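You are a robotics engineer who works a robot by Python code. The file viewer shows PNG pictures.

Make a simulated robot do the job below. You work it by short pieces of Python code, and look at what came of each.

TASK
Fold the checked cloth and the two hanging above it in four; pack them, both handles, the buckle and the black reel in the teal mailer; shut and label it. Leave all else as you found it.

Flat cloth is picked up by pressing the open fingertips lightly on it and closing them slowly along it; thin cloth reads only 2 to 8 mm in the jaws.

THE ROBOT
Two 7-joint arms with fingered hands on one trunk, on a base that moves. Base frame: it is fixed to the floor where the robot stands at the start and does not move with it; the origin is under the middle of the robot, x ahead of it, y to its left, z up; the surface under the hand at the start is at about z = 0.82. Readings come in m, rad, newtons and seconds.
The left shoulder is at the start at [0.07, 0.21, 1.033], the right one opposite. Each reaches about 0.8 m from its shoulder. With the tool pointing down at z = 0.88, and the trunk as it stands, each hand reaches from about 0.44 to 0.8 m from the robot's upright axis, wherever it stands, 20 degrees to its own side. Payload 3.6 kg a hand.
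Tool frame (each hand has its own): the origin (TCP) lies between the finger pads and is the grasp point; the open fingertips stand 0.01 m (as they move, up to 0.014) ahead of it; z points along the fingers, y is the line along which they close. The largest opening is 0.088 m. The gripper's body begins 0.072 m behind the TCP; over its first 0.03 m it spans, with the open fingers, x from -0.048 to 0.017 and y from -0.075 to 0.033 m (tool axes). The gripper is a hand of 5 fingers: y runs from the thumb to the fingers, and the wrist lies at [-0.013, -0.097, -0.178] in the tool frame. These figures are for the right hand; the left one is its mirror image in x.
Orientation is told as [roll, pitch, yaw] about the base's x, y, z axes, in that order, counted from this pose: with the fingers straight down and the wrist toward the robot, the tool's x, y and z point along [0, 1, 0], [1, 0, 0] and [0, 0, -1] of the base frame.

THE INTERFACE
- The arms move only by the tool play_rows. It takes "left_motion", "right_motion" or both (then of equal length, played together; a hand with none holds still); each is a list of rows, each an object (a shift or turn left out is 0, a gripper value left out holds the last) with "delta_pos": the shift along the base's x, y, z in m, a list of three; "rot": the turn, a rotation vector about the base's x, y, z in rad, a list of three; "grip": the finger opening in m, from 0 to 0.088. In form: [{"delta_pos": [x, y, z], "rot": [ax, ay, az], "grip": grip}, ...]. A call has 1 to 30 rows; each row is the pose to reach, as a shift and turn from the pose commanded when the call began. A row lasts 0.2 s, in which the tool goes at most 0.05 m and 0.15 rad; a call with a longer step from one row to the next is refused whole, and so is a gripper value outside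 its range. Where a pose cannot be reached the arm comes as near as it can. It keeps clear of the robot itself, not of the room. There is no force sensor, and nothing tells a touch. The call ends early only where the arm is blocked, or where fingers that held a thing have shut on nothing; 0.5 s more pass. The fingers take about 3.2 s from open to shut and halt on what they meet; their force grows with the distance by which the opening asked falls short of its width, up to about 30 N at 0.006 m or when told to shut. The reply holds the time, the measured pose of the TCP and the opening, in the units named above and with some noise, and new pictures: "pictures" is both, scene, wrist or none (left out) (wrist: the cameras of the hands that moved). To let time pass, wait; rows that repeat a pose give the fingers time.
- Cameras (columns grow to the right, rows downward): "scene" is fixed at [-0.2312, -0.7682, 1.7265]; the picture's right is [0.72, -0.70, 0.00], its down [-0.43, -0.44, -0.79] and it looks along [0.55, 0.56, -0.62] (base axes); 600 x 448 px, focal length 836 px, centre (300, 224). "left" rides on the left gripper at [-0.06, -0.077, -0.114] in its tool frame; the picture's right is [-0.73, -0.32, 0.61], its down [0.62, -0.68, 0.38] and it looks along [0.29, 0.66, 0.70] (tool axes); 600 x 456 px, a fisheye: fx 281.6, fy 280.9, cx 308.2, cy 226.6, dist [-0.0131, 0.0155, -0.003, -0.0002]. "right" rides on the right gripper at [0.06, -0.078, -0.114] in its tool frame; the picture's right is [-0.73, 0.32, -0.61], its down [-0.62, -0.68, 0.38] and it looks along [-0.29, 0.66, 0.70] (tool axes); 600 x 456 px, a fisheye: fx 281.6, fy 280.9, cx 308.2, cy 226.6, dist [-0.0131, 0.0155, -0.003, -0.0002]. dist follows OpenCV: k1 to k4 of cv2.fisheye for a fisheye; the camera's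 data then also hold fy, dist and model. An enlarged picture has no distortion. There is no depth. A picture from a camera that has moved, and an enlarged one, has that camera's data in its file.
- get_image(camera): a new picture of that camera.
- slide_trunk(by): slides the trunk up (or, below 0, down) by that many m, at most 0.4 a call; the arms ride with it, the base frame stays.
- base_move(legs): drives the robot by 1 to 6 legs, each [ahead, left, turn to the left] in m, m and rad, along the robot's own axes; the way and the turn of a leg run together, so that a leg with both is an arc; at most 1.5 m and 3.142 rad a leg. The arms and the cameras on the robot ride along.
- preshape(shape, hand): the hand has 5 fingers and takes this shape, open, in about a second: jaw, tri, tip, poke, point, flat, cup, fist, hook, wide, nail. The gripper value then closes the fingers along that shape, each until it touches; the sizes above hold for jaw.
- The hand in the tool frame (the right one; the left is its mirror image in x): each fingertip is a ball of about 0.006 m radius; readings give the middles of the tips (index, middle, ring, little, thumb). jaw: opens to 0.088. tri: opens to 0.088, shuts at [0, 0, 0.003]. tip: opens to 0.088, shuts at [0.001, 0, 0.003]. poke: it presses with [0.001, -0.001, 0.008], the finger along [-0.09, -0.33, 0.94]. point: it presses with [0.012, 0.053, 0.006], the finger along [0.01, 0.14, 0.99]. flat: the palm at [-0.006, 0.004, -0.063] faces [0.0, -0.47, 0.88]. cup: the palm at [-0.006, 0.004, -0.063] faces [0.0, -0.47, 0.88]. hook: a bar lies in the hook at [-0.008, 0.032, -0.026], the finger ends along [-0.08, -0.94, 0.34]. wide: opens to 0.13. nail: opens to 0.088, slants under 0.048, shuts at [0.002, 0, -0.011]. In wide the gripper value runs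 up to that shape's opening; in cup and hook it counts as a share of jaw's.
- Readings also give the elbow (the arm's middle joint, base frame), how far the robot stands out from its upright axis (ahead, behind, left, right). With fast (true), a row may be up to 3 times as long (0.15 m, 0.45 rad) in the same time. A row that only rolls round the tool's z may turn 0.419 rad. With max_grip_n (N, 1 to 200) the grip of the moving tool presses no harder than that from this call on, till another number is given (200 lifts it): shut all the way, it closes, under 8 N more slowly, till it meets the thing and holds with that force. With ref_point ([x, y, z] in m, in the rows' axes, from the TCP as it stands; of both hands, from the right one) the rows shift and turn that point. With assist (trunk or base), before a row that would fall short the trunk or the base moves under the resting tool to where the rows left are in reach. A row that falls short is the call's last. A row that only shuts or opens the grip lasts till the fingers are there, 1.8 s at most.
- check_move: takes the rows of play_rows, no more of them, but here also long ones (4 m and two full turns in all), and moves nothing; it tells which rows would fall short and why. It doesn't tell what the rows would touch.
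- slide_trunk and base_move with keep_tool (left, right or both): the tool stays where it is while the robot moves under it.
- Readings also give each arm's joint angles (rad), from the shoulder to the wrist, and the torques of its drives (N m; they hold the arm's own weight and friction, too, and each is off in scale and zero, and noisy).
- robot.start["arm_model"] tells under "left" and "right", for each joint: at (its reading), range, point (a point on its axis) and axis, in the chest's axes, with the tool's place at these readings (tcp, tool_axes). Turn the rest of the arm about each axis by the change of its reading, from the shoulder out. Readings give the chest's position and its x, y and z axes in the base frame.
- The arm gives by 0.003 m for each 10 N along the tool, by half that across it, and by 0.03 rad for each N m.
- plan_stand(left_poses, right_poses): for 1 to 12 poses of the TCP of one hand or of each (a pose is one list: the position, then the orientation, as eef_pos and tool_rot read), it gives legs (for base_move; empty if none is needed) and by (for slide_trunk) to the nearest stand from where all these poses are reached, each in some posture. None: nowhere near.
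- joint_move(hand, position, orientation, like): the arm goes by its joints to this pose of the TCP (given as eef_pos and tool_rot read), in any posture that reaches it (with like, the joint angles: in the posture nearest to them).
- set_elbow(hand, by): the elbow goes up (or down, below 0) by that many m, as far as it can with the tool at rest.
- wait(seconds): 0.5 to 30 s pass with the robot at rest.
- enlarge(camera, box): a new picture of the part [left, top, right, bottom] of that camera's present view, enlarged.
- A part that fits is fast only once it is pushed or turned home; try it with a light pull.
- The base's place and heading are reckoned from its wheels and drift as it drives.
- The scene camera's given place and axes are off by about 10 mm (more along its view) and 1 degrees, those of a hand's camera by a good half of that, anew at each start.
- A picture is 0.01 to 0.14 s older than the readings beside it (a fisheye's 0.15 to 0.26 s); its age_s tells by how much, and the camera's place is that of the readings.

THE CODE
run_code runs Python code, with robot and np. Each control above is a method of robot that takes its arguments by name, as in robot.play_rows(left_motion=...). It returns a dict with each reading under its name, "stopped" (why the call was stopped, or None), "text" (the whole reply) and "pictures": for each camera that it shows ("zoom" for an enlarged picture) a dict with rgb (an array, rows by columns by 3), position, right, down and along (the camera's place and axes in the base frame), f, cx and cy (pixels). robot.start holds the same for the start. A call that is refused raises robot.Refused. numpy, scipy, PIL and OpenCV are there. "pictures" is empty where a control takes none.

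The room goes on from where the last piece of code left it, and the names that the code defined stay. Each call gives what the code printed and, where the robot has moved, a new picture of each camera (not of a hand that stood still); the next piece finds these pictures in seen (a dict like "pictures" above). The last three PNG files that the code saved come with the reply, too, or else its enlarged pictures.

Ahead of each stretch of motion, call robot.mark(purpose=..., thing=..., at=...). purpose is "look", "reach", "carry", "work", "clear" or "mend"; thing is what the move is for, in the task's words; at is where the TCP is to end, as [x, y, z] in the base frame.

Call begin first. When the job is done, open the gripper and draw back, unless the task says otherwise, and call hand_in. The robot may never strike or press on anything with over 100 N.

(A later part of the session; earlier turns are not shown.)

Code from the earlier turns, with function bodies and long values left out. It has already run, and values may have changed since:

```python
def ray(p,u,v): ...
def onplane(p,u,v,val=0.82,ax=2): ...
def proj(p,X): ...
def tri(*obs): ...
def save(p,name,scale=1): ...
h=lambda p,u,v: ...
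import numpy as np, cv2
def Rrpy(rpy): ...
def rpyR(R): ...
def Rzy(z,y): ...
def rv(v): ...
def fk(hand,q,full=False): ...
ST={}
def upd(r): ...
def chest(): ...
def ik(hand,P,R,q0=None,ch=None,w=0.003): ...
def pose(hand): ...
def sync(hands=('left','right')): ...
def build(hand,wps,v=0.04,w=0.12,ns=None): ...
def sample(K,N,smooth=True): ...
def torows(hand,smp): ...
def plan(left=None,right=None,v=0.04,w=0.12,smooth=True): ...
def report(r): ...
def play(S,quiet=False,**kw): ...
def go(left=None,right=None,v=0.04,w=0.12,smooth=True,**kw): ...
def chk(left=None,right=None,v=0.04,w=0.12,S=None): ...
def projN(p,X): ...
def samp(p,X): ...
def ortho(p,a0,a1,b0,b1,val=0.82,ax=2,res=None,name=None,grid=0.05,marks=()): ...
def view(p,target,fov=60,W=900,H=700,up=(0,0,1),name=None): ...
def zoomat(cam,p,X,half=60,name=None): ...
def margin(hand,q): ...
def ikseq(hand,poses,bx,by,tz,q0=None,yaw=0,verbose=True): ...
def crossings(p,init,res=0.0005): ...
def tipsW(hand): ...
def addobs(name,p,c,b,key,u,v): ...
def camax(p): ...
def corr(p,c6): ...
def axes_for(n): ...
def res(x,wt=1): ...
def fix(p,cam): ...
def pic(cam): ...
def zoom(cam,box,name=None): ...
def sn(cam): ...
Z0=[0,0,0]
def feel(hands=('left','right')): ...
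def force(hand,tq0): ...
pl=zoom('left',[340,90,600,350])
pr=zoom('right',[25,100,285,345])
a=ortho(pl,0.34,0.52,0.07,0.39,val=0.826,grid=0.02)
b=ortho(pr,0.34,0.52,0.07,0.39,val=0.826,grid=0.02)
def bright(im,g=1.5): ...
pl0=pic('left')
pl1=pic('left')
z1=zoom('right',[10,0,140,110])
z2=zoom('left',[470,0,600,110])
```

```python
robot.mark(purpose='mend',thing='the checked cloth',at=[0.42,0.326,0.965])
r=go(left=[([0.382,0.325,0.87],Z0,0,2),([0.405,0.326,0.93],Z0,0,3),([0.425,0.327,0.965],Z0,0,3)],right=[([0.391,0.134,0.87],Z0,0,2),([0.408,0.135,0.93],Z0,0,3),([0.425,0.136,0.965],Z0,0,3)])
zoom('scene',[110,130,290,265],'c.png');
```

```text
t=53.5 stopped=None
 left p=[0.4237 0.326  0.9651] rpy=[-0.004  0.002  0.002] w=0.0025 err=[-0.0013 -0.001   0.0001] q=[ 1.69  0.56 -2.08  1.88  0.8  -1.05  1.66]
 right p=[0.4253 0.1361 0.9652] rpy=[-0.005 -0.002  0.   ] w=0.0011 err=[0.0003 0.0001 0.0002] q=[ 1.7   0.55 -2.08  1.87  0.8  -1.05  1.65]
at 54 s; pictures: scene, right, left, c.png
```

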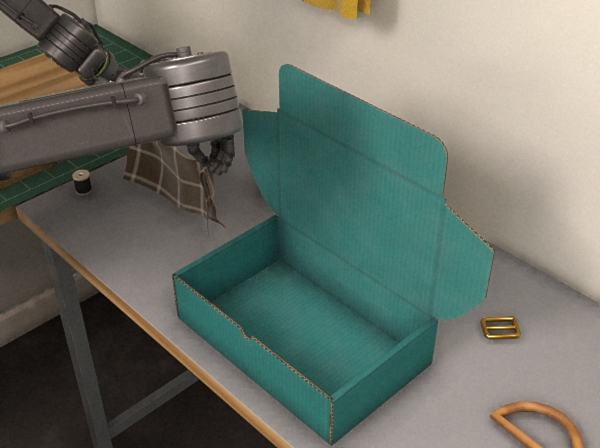

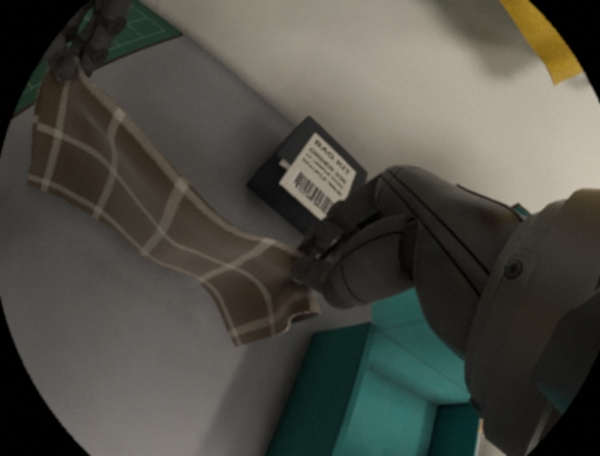

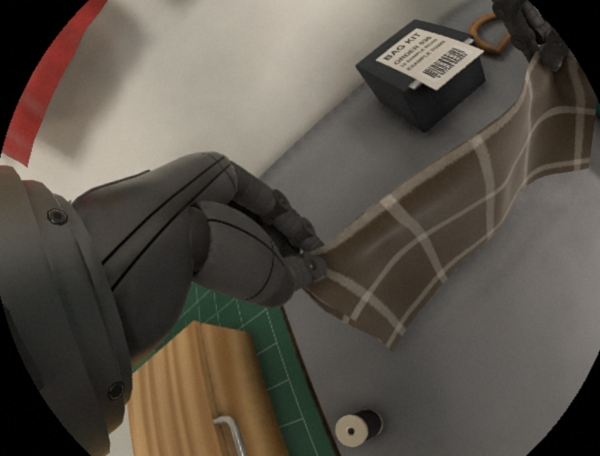

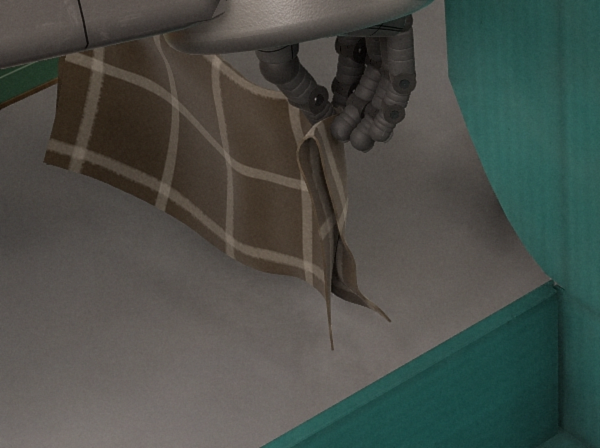

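```python
cp,cR=chest();print(cp)
ikseq('right',[([0.31,0.135,0.84],[0,-0.1,0]),([0.33,0.2,0.93],[0,0,0.8]),([0.34,0.23,0.83],[0,0,1.57]),([0.35,0.23,1.06],[0,0,1.57]),([0.37,0.0,1.06],[0,0,1.57]),([0.37,-0.02,0.95],[0,0,1.57]),([0.37,-0.125,0.85],[0,-0.3,1.57])],*cp);
wl=[([0.418,0.328,0.95],Z0,0,2),([0.385,0.329,0.915],Z0,0,3),([0.335,0.329,0.868],[0,-0.08,0],0,4),([0.30,0.329,0.842],[0,-0.1,0],0,4)]
wr=[([0.418,0.134,0.95],Z0,0,2),([0.385,0.132,0.915],Z0,0,3),([0.335,0.132,0.868],[0,-0.08,0],0,4),([0.30,0.132,0.842],[0,-0.1,0],0,4)]
chk(left=wl,right=wr)
```

```text
[-0.1145  0.2319  1.254 ]
   right [0.31  0.135 0.84 ] e=0.000 a=0.00 m=0.12 [ 1.32  0.56 -2.21  2.05  0.18 -1.29  2.06] elbow [ 0.21 -0.12  1.17]
   right [0.33 0.2  0.93] e=0.000 a=0.00 m=0.09 [ 1.88  0.38 -2.47  2.04  0.42 -0.48  1.67] elbow [ 0.24 -0.07  1.32]
   right [0.34 0.23 0.83] e=0.000 a=0.00 m=0.04 [ 1.6   0.19 -2.53  1.48  0.08  0.23  1.35] elbow [ 0.26 -0.02  1.24]
   right [0.35 0.23 1.06] e=0.000 a=0.00 m=0.04 [ 2.22  0.25 -2.53  1.77  0.03  0.47  1.74] elbow [ 0.21 -0.04  1.42]
   right [0.37 0.   1.06] e=0.000 a=0.00 m=0.04 [ 2.19  0.88 -2.53  1.67 -0.47  0.91  1.68] elbow [ 0.14 -0.2   1.36]
   right [ 0.37 -0.02  0.95] e=0.000 a=0.00 m=0.08 [ 1.88  0.88 -2.49  1.55 -0.45  0.79  1.48] elbow [ 0.16 -0.2   1.3 ]
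   right [ 0.37  -0.125  0.85 ] e=0.000 a=0.00 m=0.06 [ 1.24  0.82 -2.19  0.7  -0.05  1.36  0.86] elbow [ 0.16 -0.19  1.17]
13 rows; every row is in reach
left fingertips at the last pose, as now bent (base frame): [[0.309, 0.322, 0.839], [0.304, 0.336, 0.841], [0.301, 0.351, 0.842], [0.301, 0.364, 0.852], [0.298, 0.326, 0.842]]
right fingertips at the last pose, as now bent (base frame): [[0.311, 0.137, 0.839], [0.301, 0.123, 0.842], [0.301, 0.109, 0.842], [0.302, 0.096, 0.852], [0.3, 0.135, 0.842]]
at 54 s; pictures: scene
```

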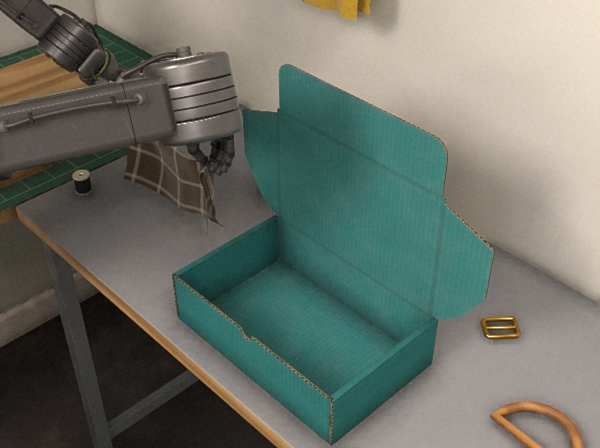

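```python
robot.mark(purpose='work',thing='the checked cloth',at=[0.30,0.329,0.842])
r=go(left=wl,right=wr)
zoom('scene',[70,170,250,305],'c.png');
ortho(pic('left'),0.24,0.5,0.05,0.42,val=0.823,name='a.png',grid=0.02);ortho(pic('right'),0.24,0.5,0.05,0.42,val=0.823,name='b.png',grid=0.02);
```

```text
t=57.4 stopped=None
 left p=[0.2991 0.3281 0.8425] rpy=[-0.004 -0.093  0.002] w=0.0025 err=[-0.0009 -0.0009  0.0005] q=[ 1.34  0.55 -2.24  2.09  0.18 -1.32  2.1 ]
 right p=[0.2999 0.1323 0.8421] rpy=[-0.002 -0.096  0.   ] w=0.0011 err=[-0.0001  0.0003  0.0001] q=[ 1.34  0.56 -2.23  2.09  0.18 -1.32  2.08]
at 57 s; pictures: scene, right, left, c.png, a.png, b.png
```

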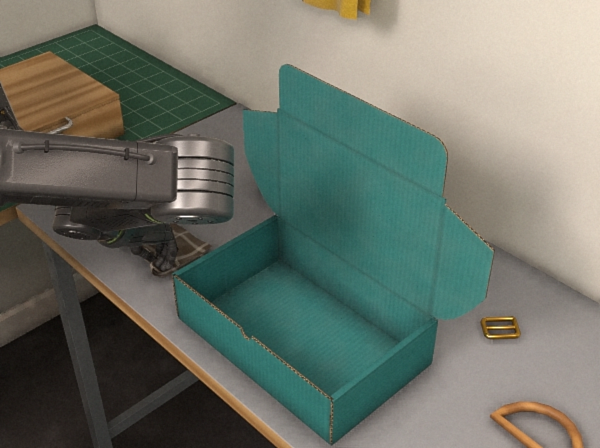

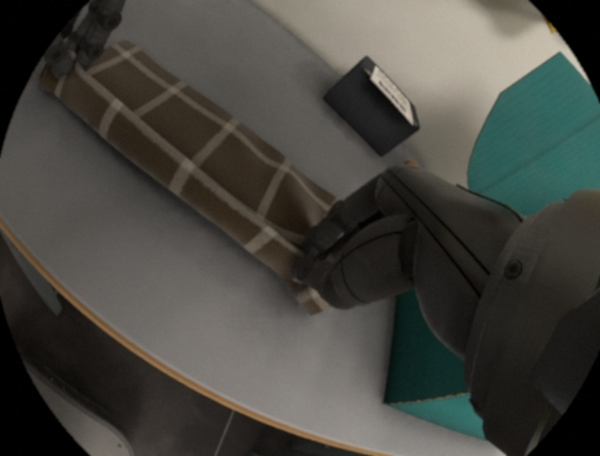

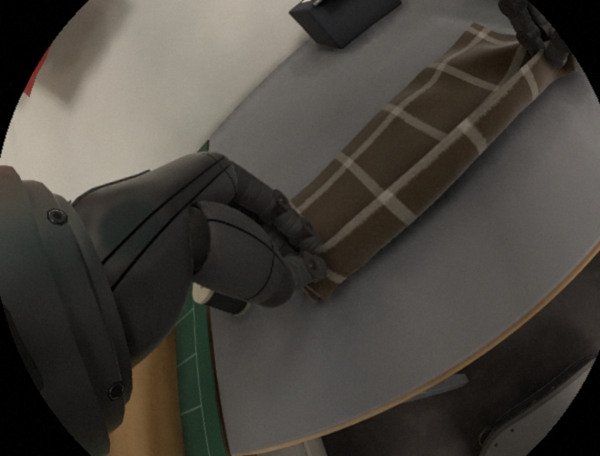

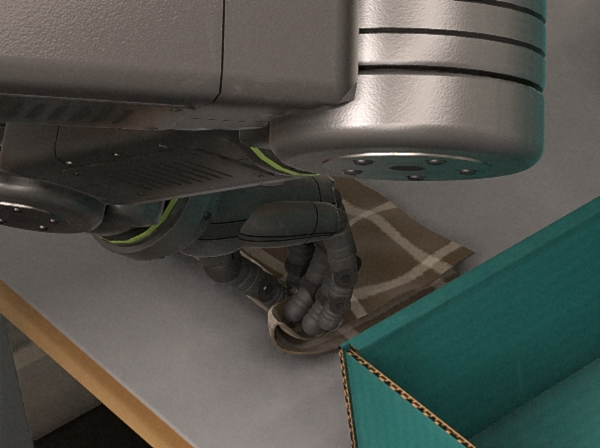

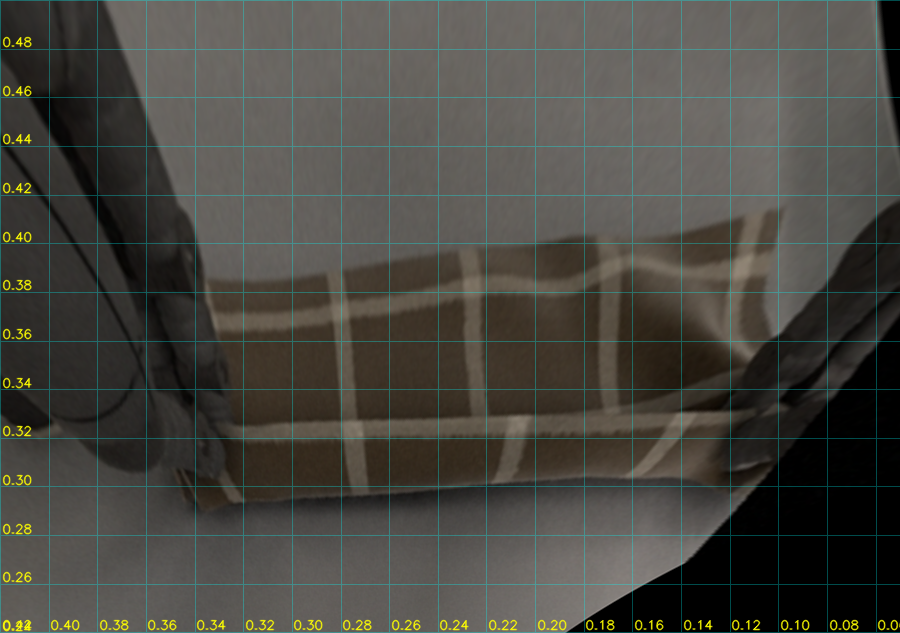

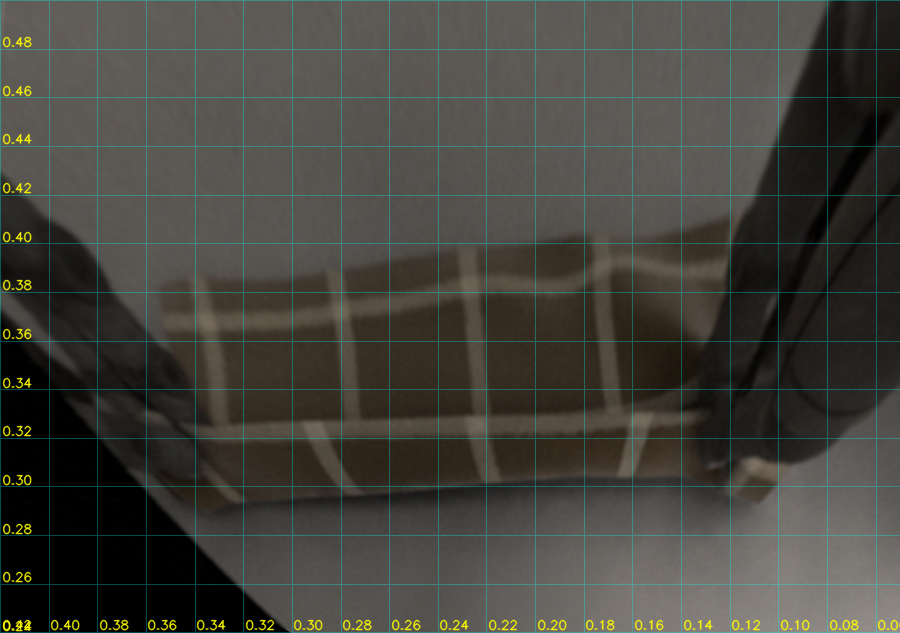

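```python
O=[0,0.03,0]
wl=[([0.284,0.329,0.841],[0,-0.04,0],0,2),([0.266,0.329,0.841],O,0.028,5),([0.262,0.329,0.85],O,0.034,2)]
wr=[([0.292,0.132,0.841],[0,-0.04,0],0,2),([0.274,0.132,0.841],O,0.028,5),([0.27,0.132,0.85],O,0.034,2)]
wl2=[([0.275,0.33,0.885],O,0.04,2),([0.33,0.36,0.95],Z0,0.045,3)];wr2=[([0.28,0.132,0.885],O,0.04,2),([0.33,0.135,0.95],Z0,0.045,3)]
S=plan(wl+wl2,wr+wr2)
rr=robot.check_move(**{h_+'_motion':torows(h_,S[h_]) for h_ in S});print(rr['text'])
if 'every row is in reach' in rr['text']:
    robot.mark(purpose='clear',thing='the checked cloth',at=[0.33,0.36,0.95])
    play(S)
    pl=zoom('left',[330,120,600,400]);pr=zoom('right',[0,100,280,380])
    save(bright(np.vstack([ortho(p,0.24,0.44,0.07,0.39,val=0.824,grid=0.02) for p in (pl,pr)])),'a.png');zoom('scene',[60,170,240,305],'c.png');
```

```text
every row is in reach
left fingertips at the last pose, as now bent (base frame): [[0.339, 0.353, 0.946], [0.333, 0.367, 0.948], [0.33, 0.382, 0.95], [0.332, 0.395, 0.96], [0.329, 0.357, 0.95]]
right fingertips at the last pose, as now bent (base frame): [[0.34, 0.14, 0.946], [0.331, 0.126, 0.949], [0.331, 0.112, 0.95], [0.333, 0.099, 0.96], [0.33, 0.138, 0.95]]
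t=60.8 stopped=None
 left p=[0.329  0.3594 0.9502] rpy=[-0.003  0.005  0.004] w=0.0439 err=[-0.001  -0.0006  0.0002] q=[ 1.67  0.74 -2.15  2.24  0.6  -1.2   1.84]
 right p=[0.3299 0.1353 0.9504] rpy=[-0.002  0.     0.   ] w=0.0439 err=[-0.0001  0.0003  0.0004] q=[ 1.62  0.64 -2.08  2.21  0.62 -1.27  1.85]
at 61 s; pictures: scene, right, left, a.png, c.png
```

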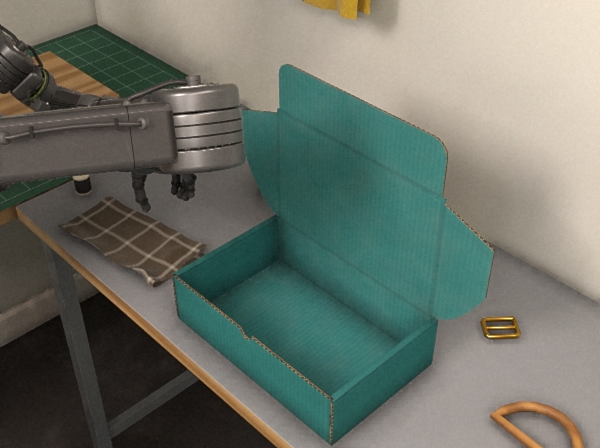

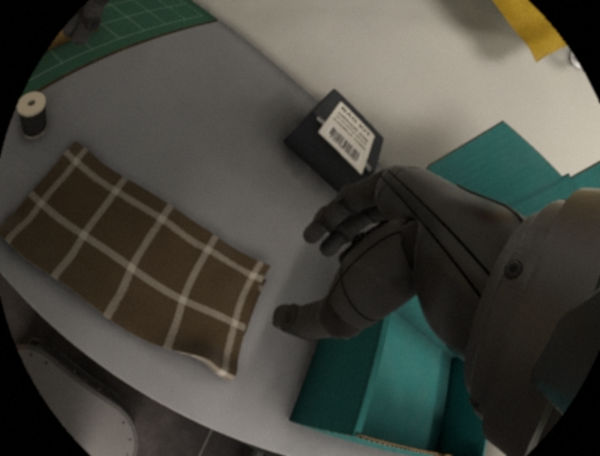

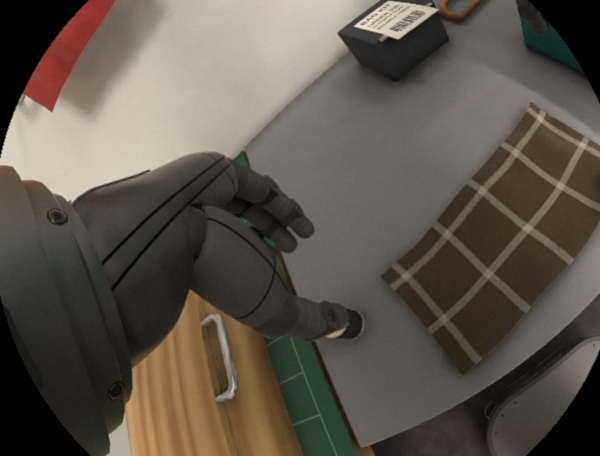

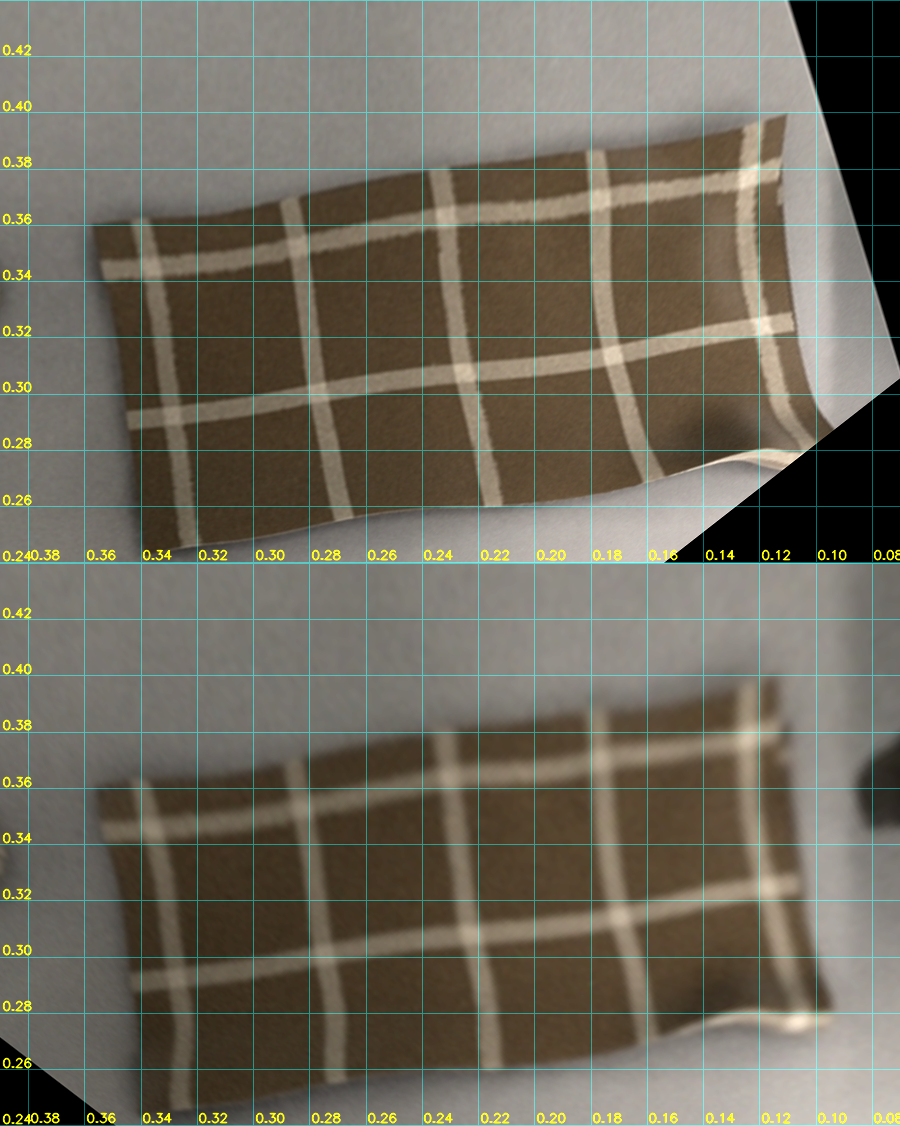

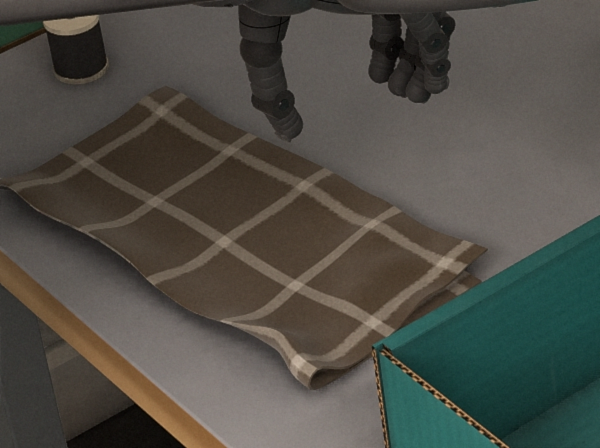

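```python
Y=1.72
wr=[([0.325,0.20,0.92],[0,-0.02,1.0],0.047),([0.316,0.2265,0.865],[0,-0.02,Y],0.047),([0.316,0.2265,0.84],None,0.047,2),([0.316,0.2265,0.828],None,0.047,2)]
wl=[([0.345,0.42,0.97],Z0,0.03)]
S=plan(wl,wr)
rr=robot.check_move(**{h_+'_motion':torows(h_,S[h_]) for h_ in S});print(rr['text'])
chk(right=wr+[([0.33,0.22,1.05],[0,0,1.65]),([0.37,0.0,1.06],[0,0,1.57]),([0.37,-0.02,0.95],[0,0,1.57]),([0.37,-0.125,0.85],[0,-0.25,1.57])],left=wl)
```

```text
every row is in reach
left fingertips at the last pose, as now bent (base frame): [[0.372, 0.414, 0.967], [0.371, 0.428, 0.967], [0.372, 0.442, 0.97], [0.374, 0.455, 0.98], [0.315, 0.419, 0.967]]
right fingertips at the last pose, as now bent (base frame): [[0.307, 0.253, 0.826], [0.321, 0.256, 0.826], [0.335, 0.258, 0.829], [0.346, 0.262, 0.839], [0.321, 0.198, 0.825]]
38 rows; every row is in reach
left fingertips at the last pose, as now bent (base frame): [[0.372, 0.414, 0.967], [0.371, 0.428, 0.967], [0.372, 0.442, 0.97], [0.374, 0.455, 0.98], [0.315, 0.419, 0.967]]
right fingertips at the last pose, as now bent (base frame): [[0.365, -0.097, 0.854], [0.379, -0.096, 0.854], [0.393, -0.097, 0.857], [0.405, -0.098, 0.868], [0.37, -0.153, 0.841]]
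at 61 s; pictures: scene
```

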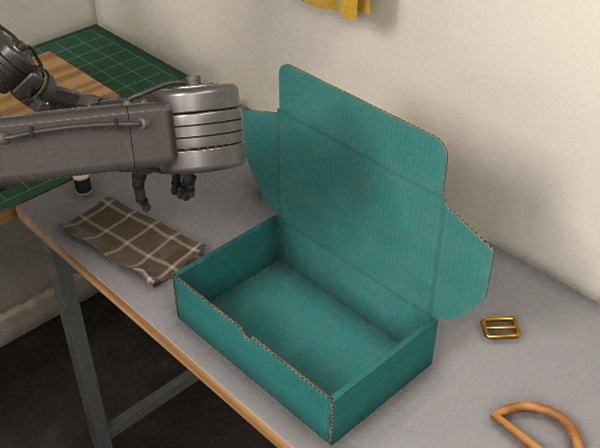

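```python
robot.mark(purpose='reach',thing='the checked cloth',at=[0.316,0.2265,0.828])
play(S);feel(['right'])
s0=zoom('scene',[50,180,230,315])
robot.mark(purpose='work',thing='the checked cloth',at=[0.316,0.2265,0.828])
r=go(right=[(None,None,0.025,5)],quiet=True);feel(['right'])
s1=zoom('scene',[50,180,230,315])
save(bright(np.hstack([s0['rgb'],s1['rgb']])),'a.png')
save(bright(zoom('right',[190,170,400,380])['rgb'],1.6),'b.png');p=pic('left');save(bright(zoomat('left',p,[0.316,0.2265,0.83],90)['rgb']),'c.png')
```

```text
t=65.9 stopped=None
 left p=[0.344  0.4196 0.9706] rpy=[-0.003  0.005  0.004] w=0.0310 err=[-0.001  -0.0004  0.0006] q=[ 1.76  0.95 -2.19  2.24  0.65 -1.08  1.64]
 right p=[0.3163 0.2272 0.8309] rpy=[ 0.002 -0.012  1.716] w=0.0469 err=[0.0003 0.0007 0.0029] q=[ 1.6   0.22 -2.5   1.52 -0.05  0.29  1.34]
right cmd [0.316  0.2265 0.828 ] err [0.0003 0.0007 0.0029] w 0.0469 tq [11.74, -0.45, 1.59, -0.56, -0.12, -0.31, -0.01]
    tips [[0.0047, 0.0295, 0.0028], [-0.0098, 0.0297, 0.0031], [0.0002, -0.0302, 0.0032]] lowest [0.8225 0.8221 0.8245 0.8357 0.8213]
right cmd [0.316  0.2265 0.828 ] err [0.0005 0.001  0.0016] w 0.016 tq [12.34, -0.52, 2.7, -0.43, -0.05, -0.13, 0.03]
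    tips [[0.0048, 0.0125, 0.0019], [-0.0098, 0.0141, 0.0017], [0.0007, -0.0017, -0.0009]] lowest [0.822  0.8222 0.8243 0.8343 0.8245]
at 69 s; pictures: scene, right, left, a.png, b.png, c.png
```

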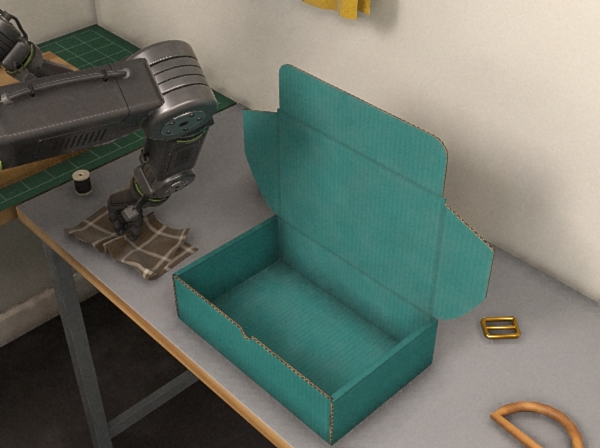

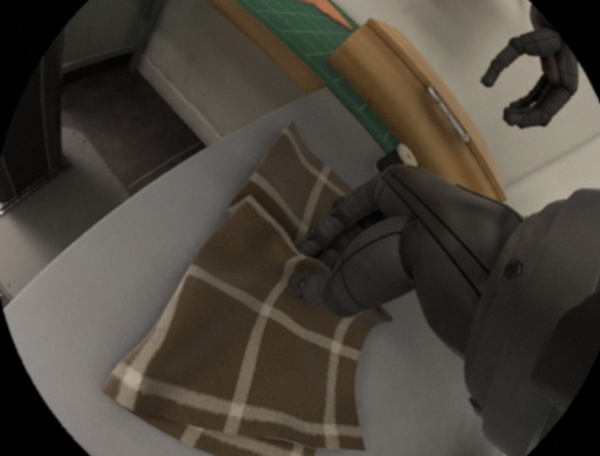

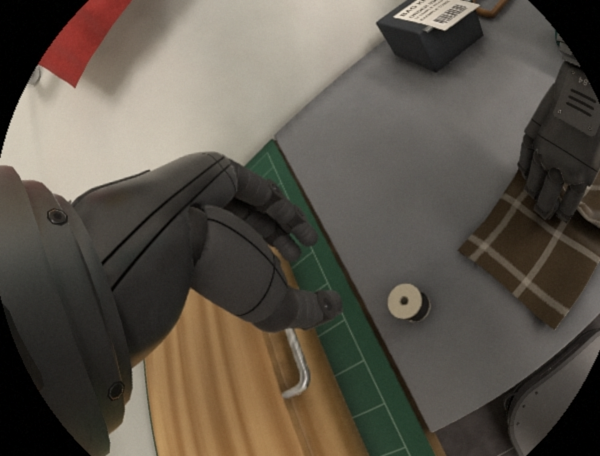

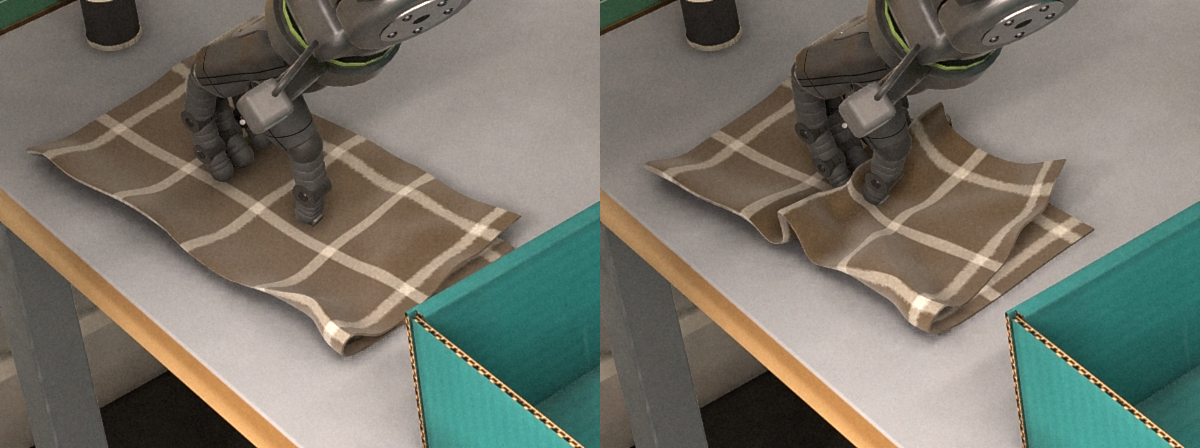

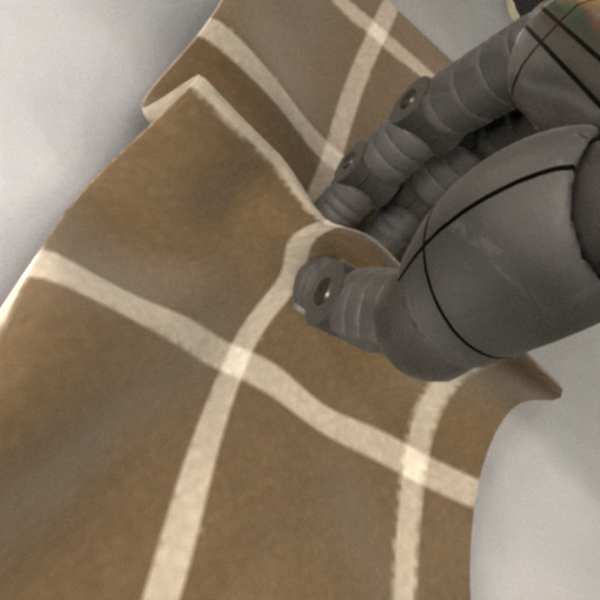

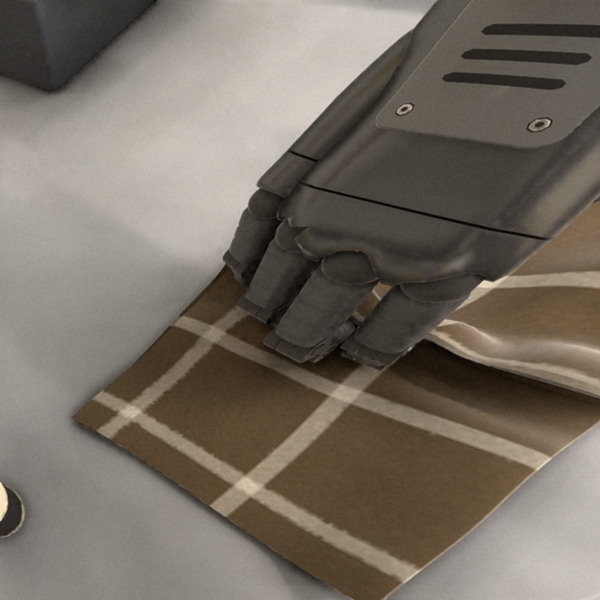

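```python
r=go(right=[([0.316,0.2265,0.8285],None,0.0,4),(None,None,0.0,2)],quiet=True);feel(['right'])
save(bright(zoom('scene',[100,195,200,270])['rgb']),'a.png')
save(bright(zoom('right',[300,280,440,420])['rgb'],1.6),'b.png')
save(bright(ortho(pic('right'),0.22,0.42,0.07,0.39,val=0.824,grid=0.02)),'c.png')
```

```text
right cmd [0.316  0.2265 0.8285] err [0.0004 0.0008 0.0017] w 0.0059 tq [12.18, -0.23, 2.56, 0.51, -0.02, 0.1, 0.09]
    tips [[0.0043, 0.0106, 0.0028], [-0.0081, 0.0087, 0.0033], [0.0026, 0.0003, -0.0008]] lowest [0.8217 0.8211 0.8235 0.8344 0.825 ]
at 72 s; pictures: scene, right, a.png, b.png, c.png
```

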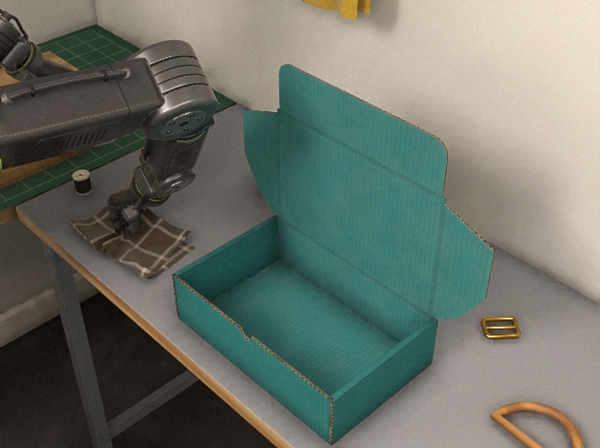

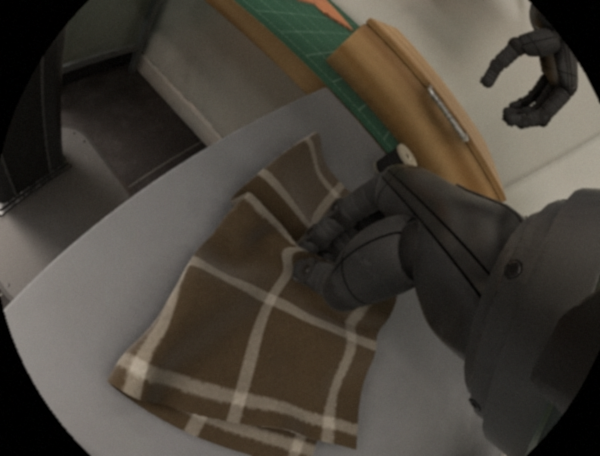

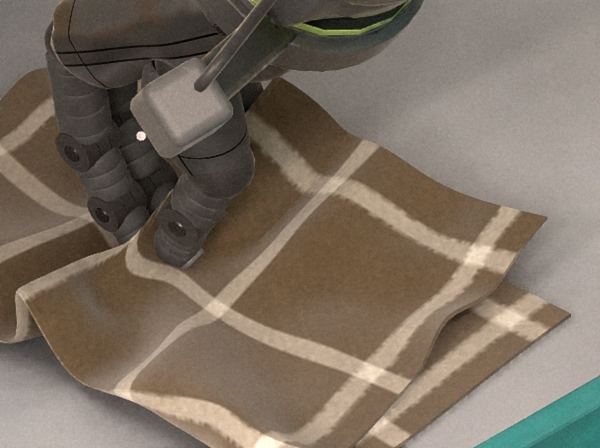

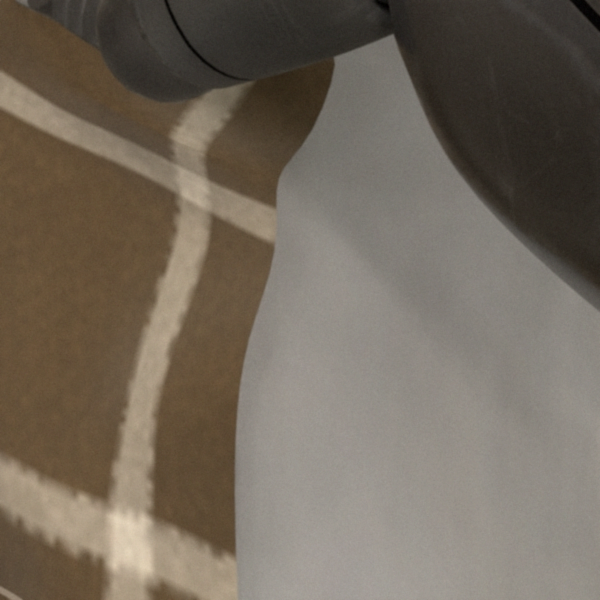

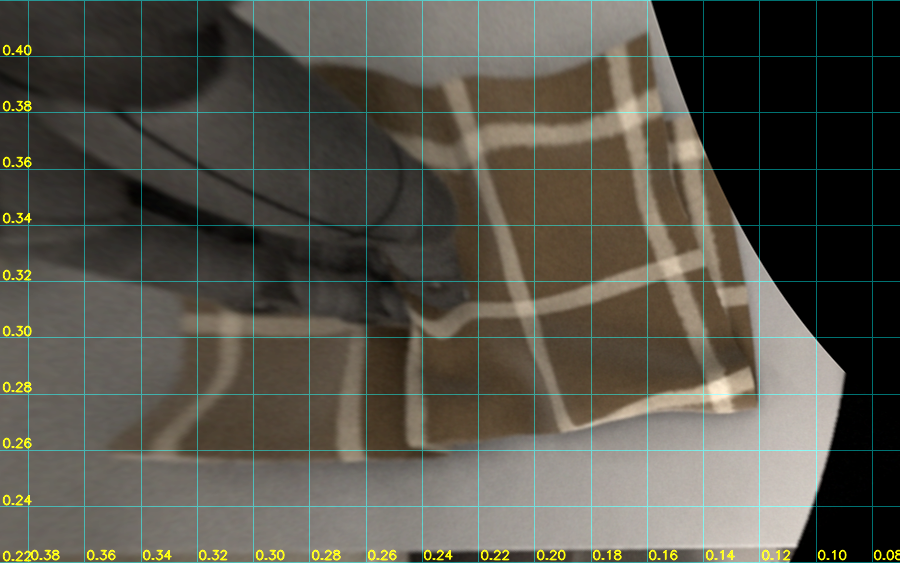

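```python
robot.mark(purpose='work',thing='the checked cloth',at=[0.325,0.215,0.99])
r=go(right=[([0.316,0.2265,0.86],[0,0,Y],0,3),([0.325,0.215,0.99],[0,0,1.65],0,6)])
save(bright(zoom('scene',[60,110,240,245])['rgb']),'a.png')
p=pic('left');save(bright(zoomat('left',p,[0.33,0.215,0.93],80)['rgb']),'b.png')
```

```text
t=74.8 stopped=None
 left p=[0.3444 0.4193 0.9707] rpy=[-0.004  0.007  0.003] w=0.0310 err=[-0.0006 -0.0007  0.0007] q=[ 1.77  0.95 -2.19  2.25  0.65 -1.08  1.64]
 right p=[0.3252 0.2157 0.9904] rpy=[-0.007  0.     1.649] w=0.0032 err=[0.0002 0.0007 0.0004] q=[ 2.08  0.28 -2.54  1.83 -0.01  0.35  1.58]
at 76 s; pictures: scene, right, a.png, b.png
```

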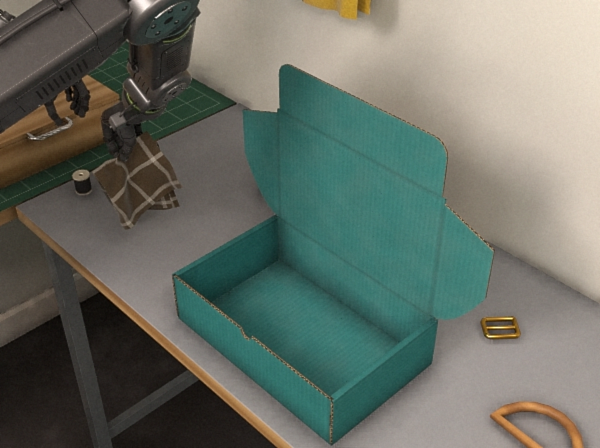

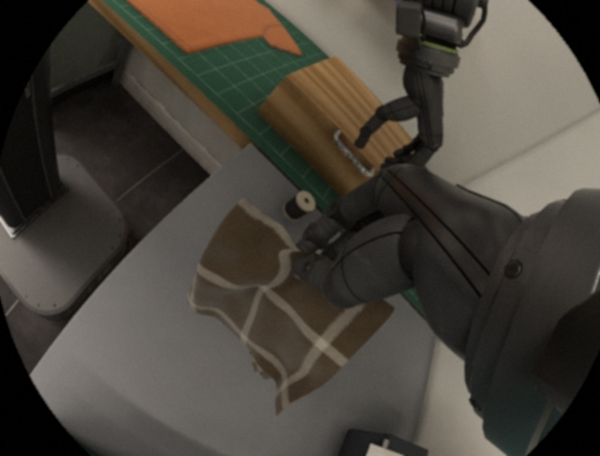

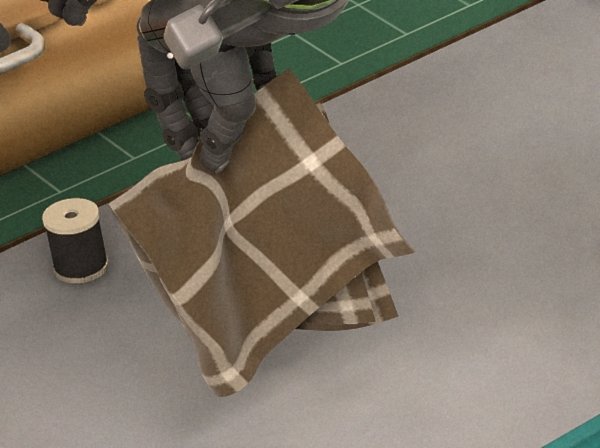

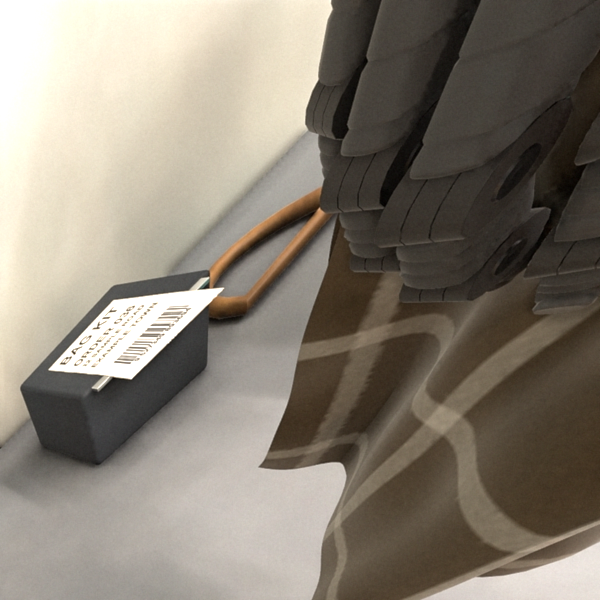

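```python
p=pic('left');save(bright(zoom('left',[440,40,600,300])['rgb'],1.3),'a.png')
Sx=pic('scene');zb=zoom('scene',[160,200,460,448]);
for n,(u,v,z) in dict(FLtop=(54,136,0.91),FRtop=(339,361,0.91),BRtop=(530,216,0.91),FRbot=(338,443,0.82),BRbot=(520,294,0.82),FLbot=(62,214,0.82),inBL=(245,107,0.824)).items(): print(n,onplane(zb,u,v,z))
save(bright(ortho(Sx,0.2,0.55,-0.36,0.08,val=0.91,grid=0.02),1.3),'b.png')
save(bright(zoom('right',[170,170,420,430])['rgb'],1.5),'c.png')
```

```text
FLtop [0.2622 0.0173 0.91  ]
FRtop [ 0.2656 -0.3033  0.91  ]
BRtop [ 0.4707 -0.3034  0.91  ]
FRbot [ 0.2666 -0.3046  0.82  ]
BRbot [ 0.4741 -0.3024  0.82  ]
FLbot [0.2625 0.0202 0.82  ]
inBL [0.4651 0.0135 0.824 ]
at 76 s; pictures: a.png, b.png, c.png
```

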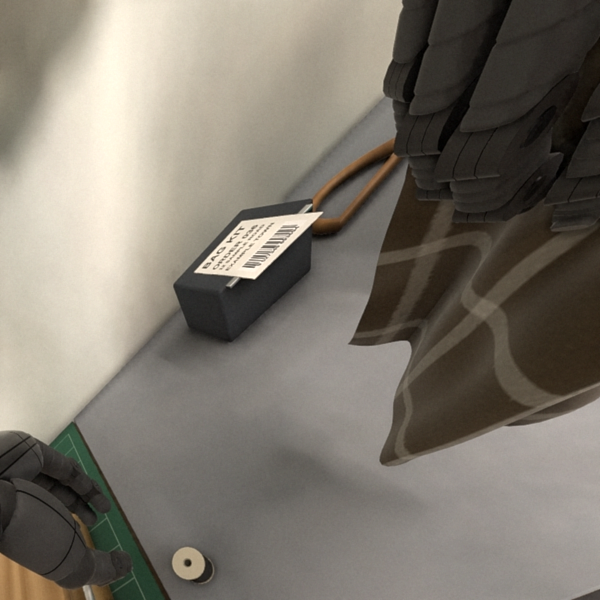

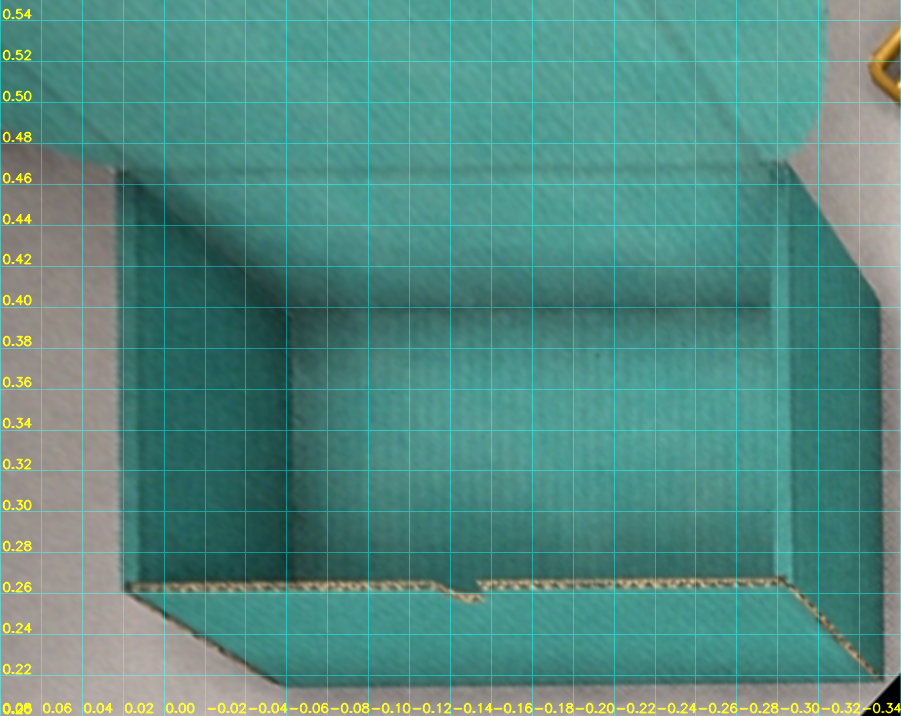

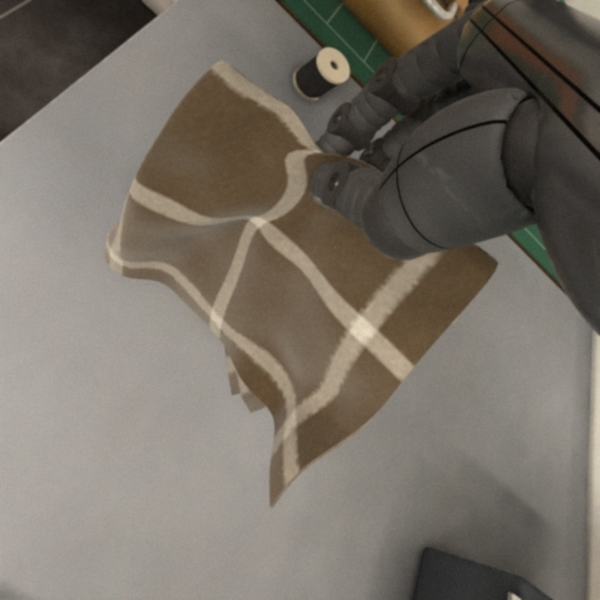

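```python
Yb=1.57
wr=[([0.345,0.15,1.05],[0,0,1.6],0,4),([0.363,0.02,1.055],[0,0,Yb],0,5),([0.363,-0.03,1.01],[0,0,Yb],0,3),([0.363,-0.04,0.955],[0,0,Yb],0,3),([0.363,-0.075,0.925],[0,-0.05,Yb],0,3),([0.363,-0.115,0.893],[0,-0.12,Yb],0,3)]
chk(right=wr+[([0.363,-0.17,0.85],[0,-0.2,Yb]),([0.363,-0.195,0.85],[0,-0.15,Yb])])
```

```text
24 rows; every row is in reach
right fingertips at the last pose, as now bent (base frame): [[0.357, -0.183, 0.848], [0.373, -0.189, 0.849], [0.386, -0.192, 0.851], [0.399, -0.192, 0.861], [0.361, -0.193, 0.851]]
at 76 s; pictures: scene
```

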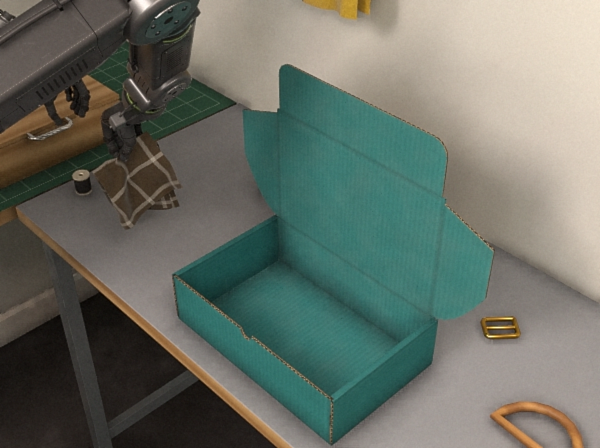

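```python
robot.mark(purpose='carry',thing='the checked cloth',at=[0.363,-0.17,0.85])
r=go(right=wr)
save(bright(zoom('scene',[180,210,380,360])['rgb']),'a.png')
save(bright(zoom('right',[170,110,420,370])['rgb'],1.8),'b.png')
```

```text
t=81.2 stopped=None
 left p=[0.344  0.4179 0.9703] rpy=[-0.004  0.005  0.003] w=0.0310 err=[-0.001  -0.0021  0.0003] q=[ 1.76  0.95 -2.19  2.25  0.65 -1.08  1.64]
 right p=[ 0.363  -0.1154  0.893 ] rpy=[ 0.    -0.124  1.571] w=0.0030 err=[ 0.     -0.0004  0.    ] q=[ 1.42  1.03 -2.04  1.18 -0.5   1.1   1.2 ]
at 81 s; pictures: scene, right, a.png, b.png
```

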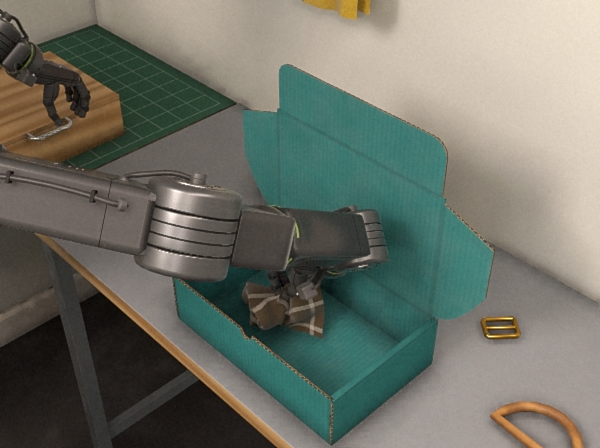

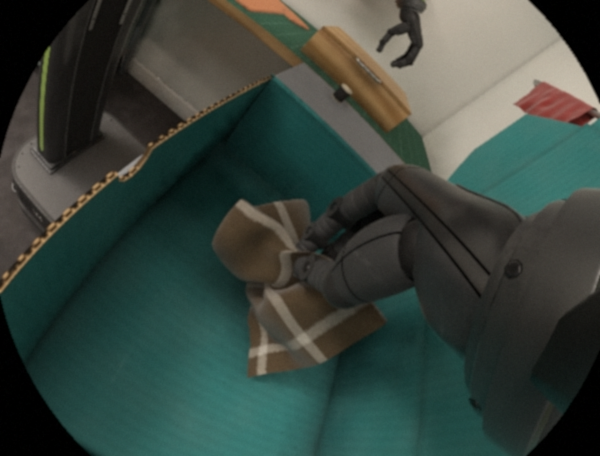

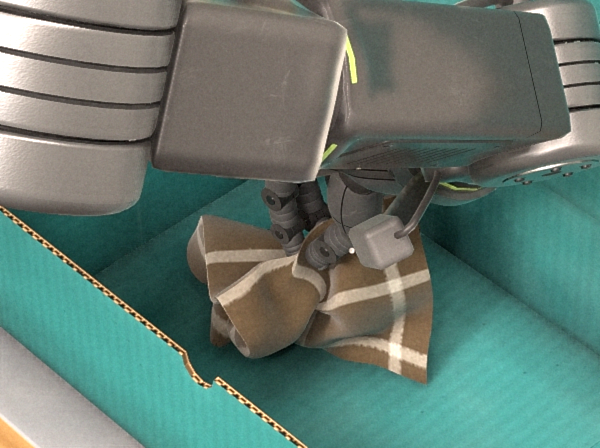

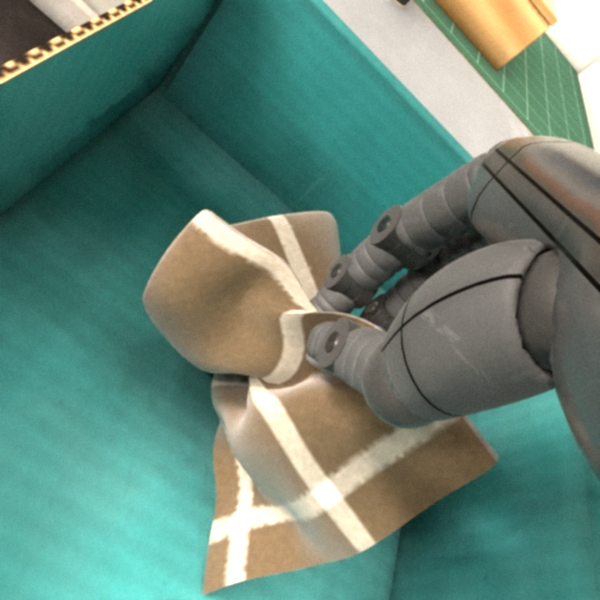

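```python
robot.mark(purpose='mend',thing='the checked cloth',at=[0.36,0.085,0.97])
r=go(right=[([0.363,-0.09,0.97],[0,-0.05,Yb],0,3),([0.361,-0.03,1.05],[0,0,Yb],0,3),([0.36,0.06,1.045],[0,0,Yb],0,3),([0.36,0.095,0.975],[0,0,Yb],0,4)])
save(bright(zoom('scene',[110,150,290,285])['rgb']),'a.png')
save(bright(zoom('right',[170,170,420,430])['rgb'],1.6),'b.png')
p=pic('left');save(bright(zoomat('left',p,[0.36,0.095,0.92],60)['rgb']),'c.png')
```

```text
t=84.4 stopped=None
 left p=[0.3441 0.4183 0.9702] rpy=[-0.004  0.007  0.003] w=0.0310 err=[-0.0009 -0.0017  0.0002] q=[ 1.76  0.95 -2.19  2.25  0.65 -1.08  1.64]
 right p=[0.3602 0.0952 0.9745] rpy=[ 0.    -0.003  1.569] w=0.0030 err=[ 0.0002  0.0002 -0.0005] q=[ 1.76  0.81 -2.15  1.74 -0.86  0.69  2.02]
at 85 s; pictures: scene, right, a.png, b.png, c.png
```

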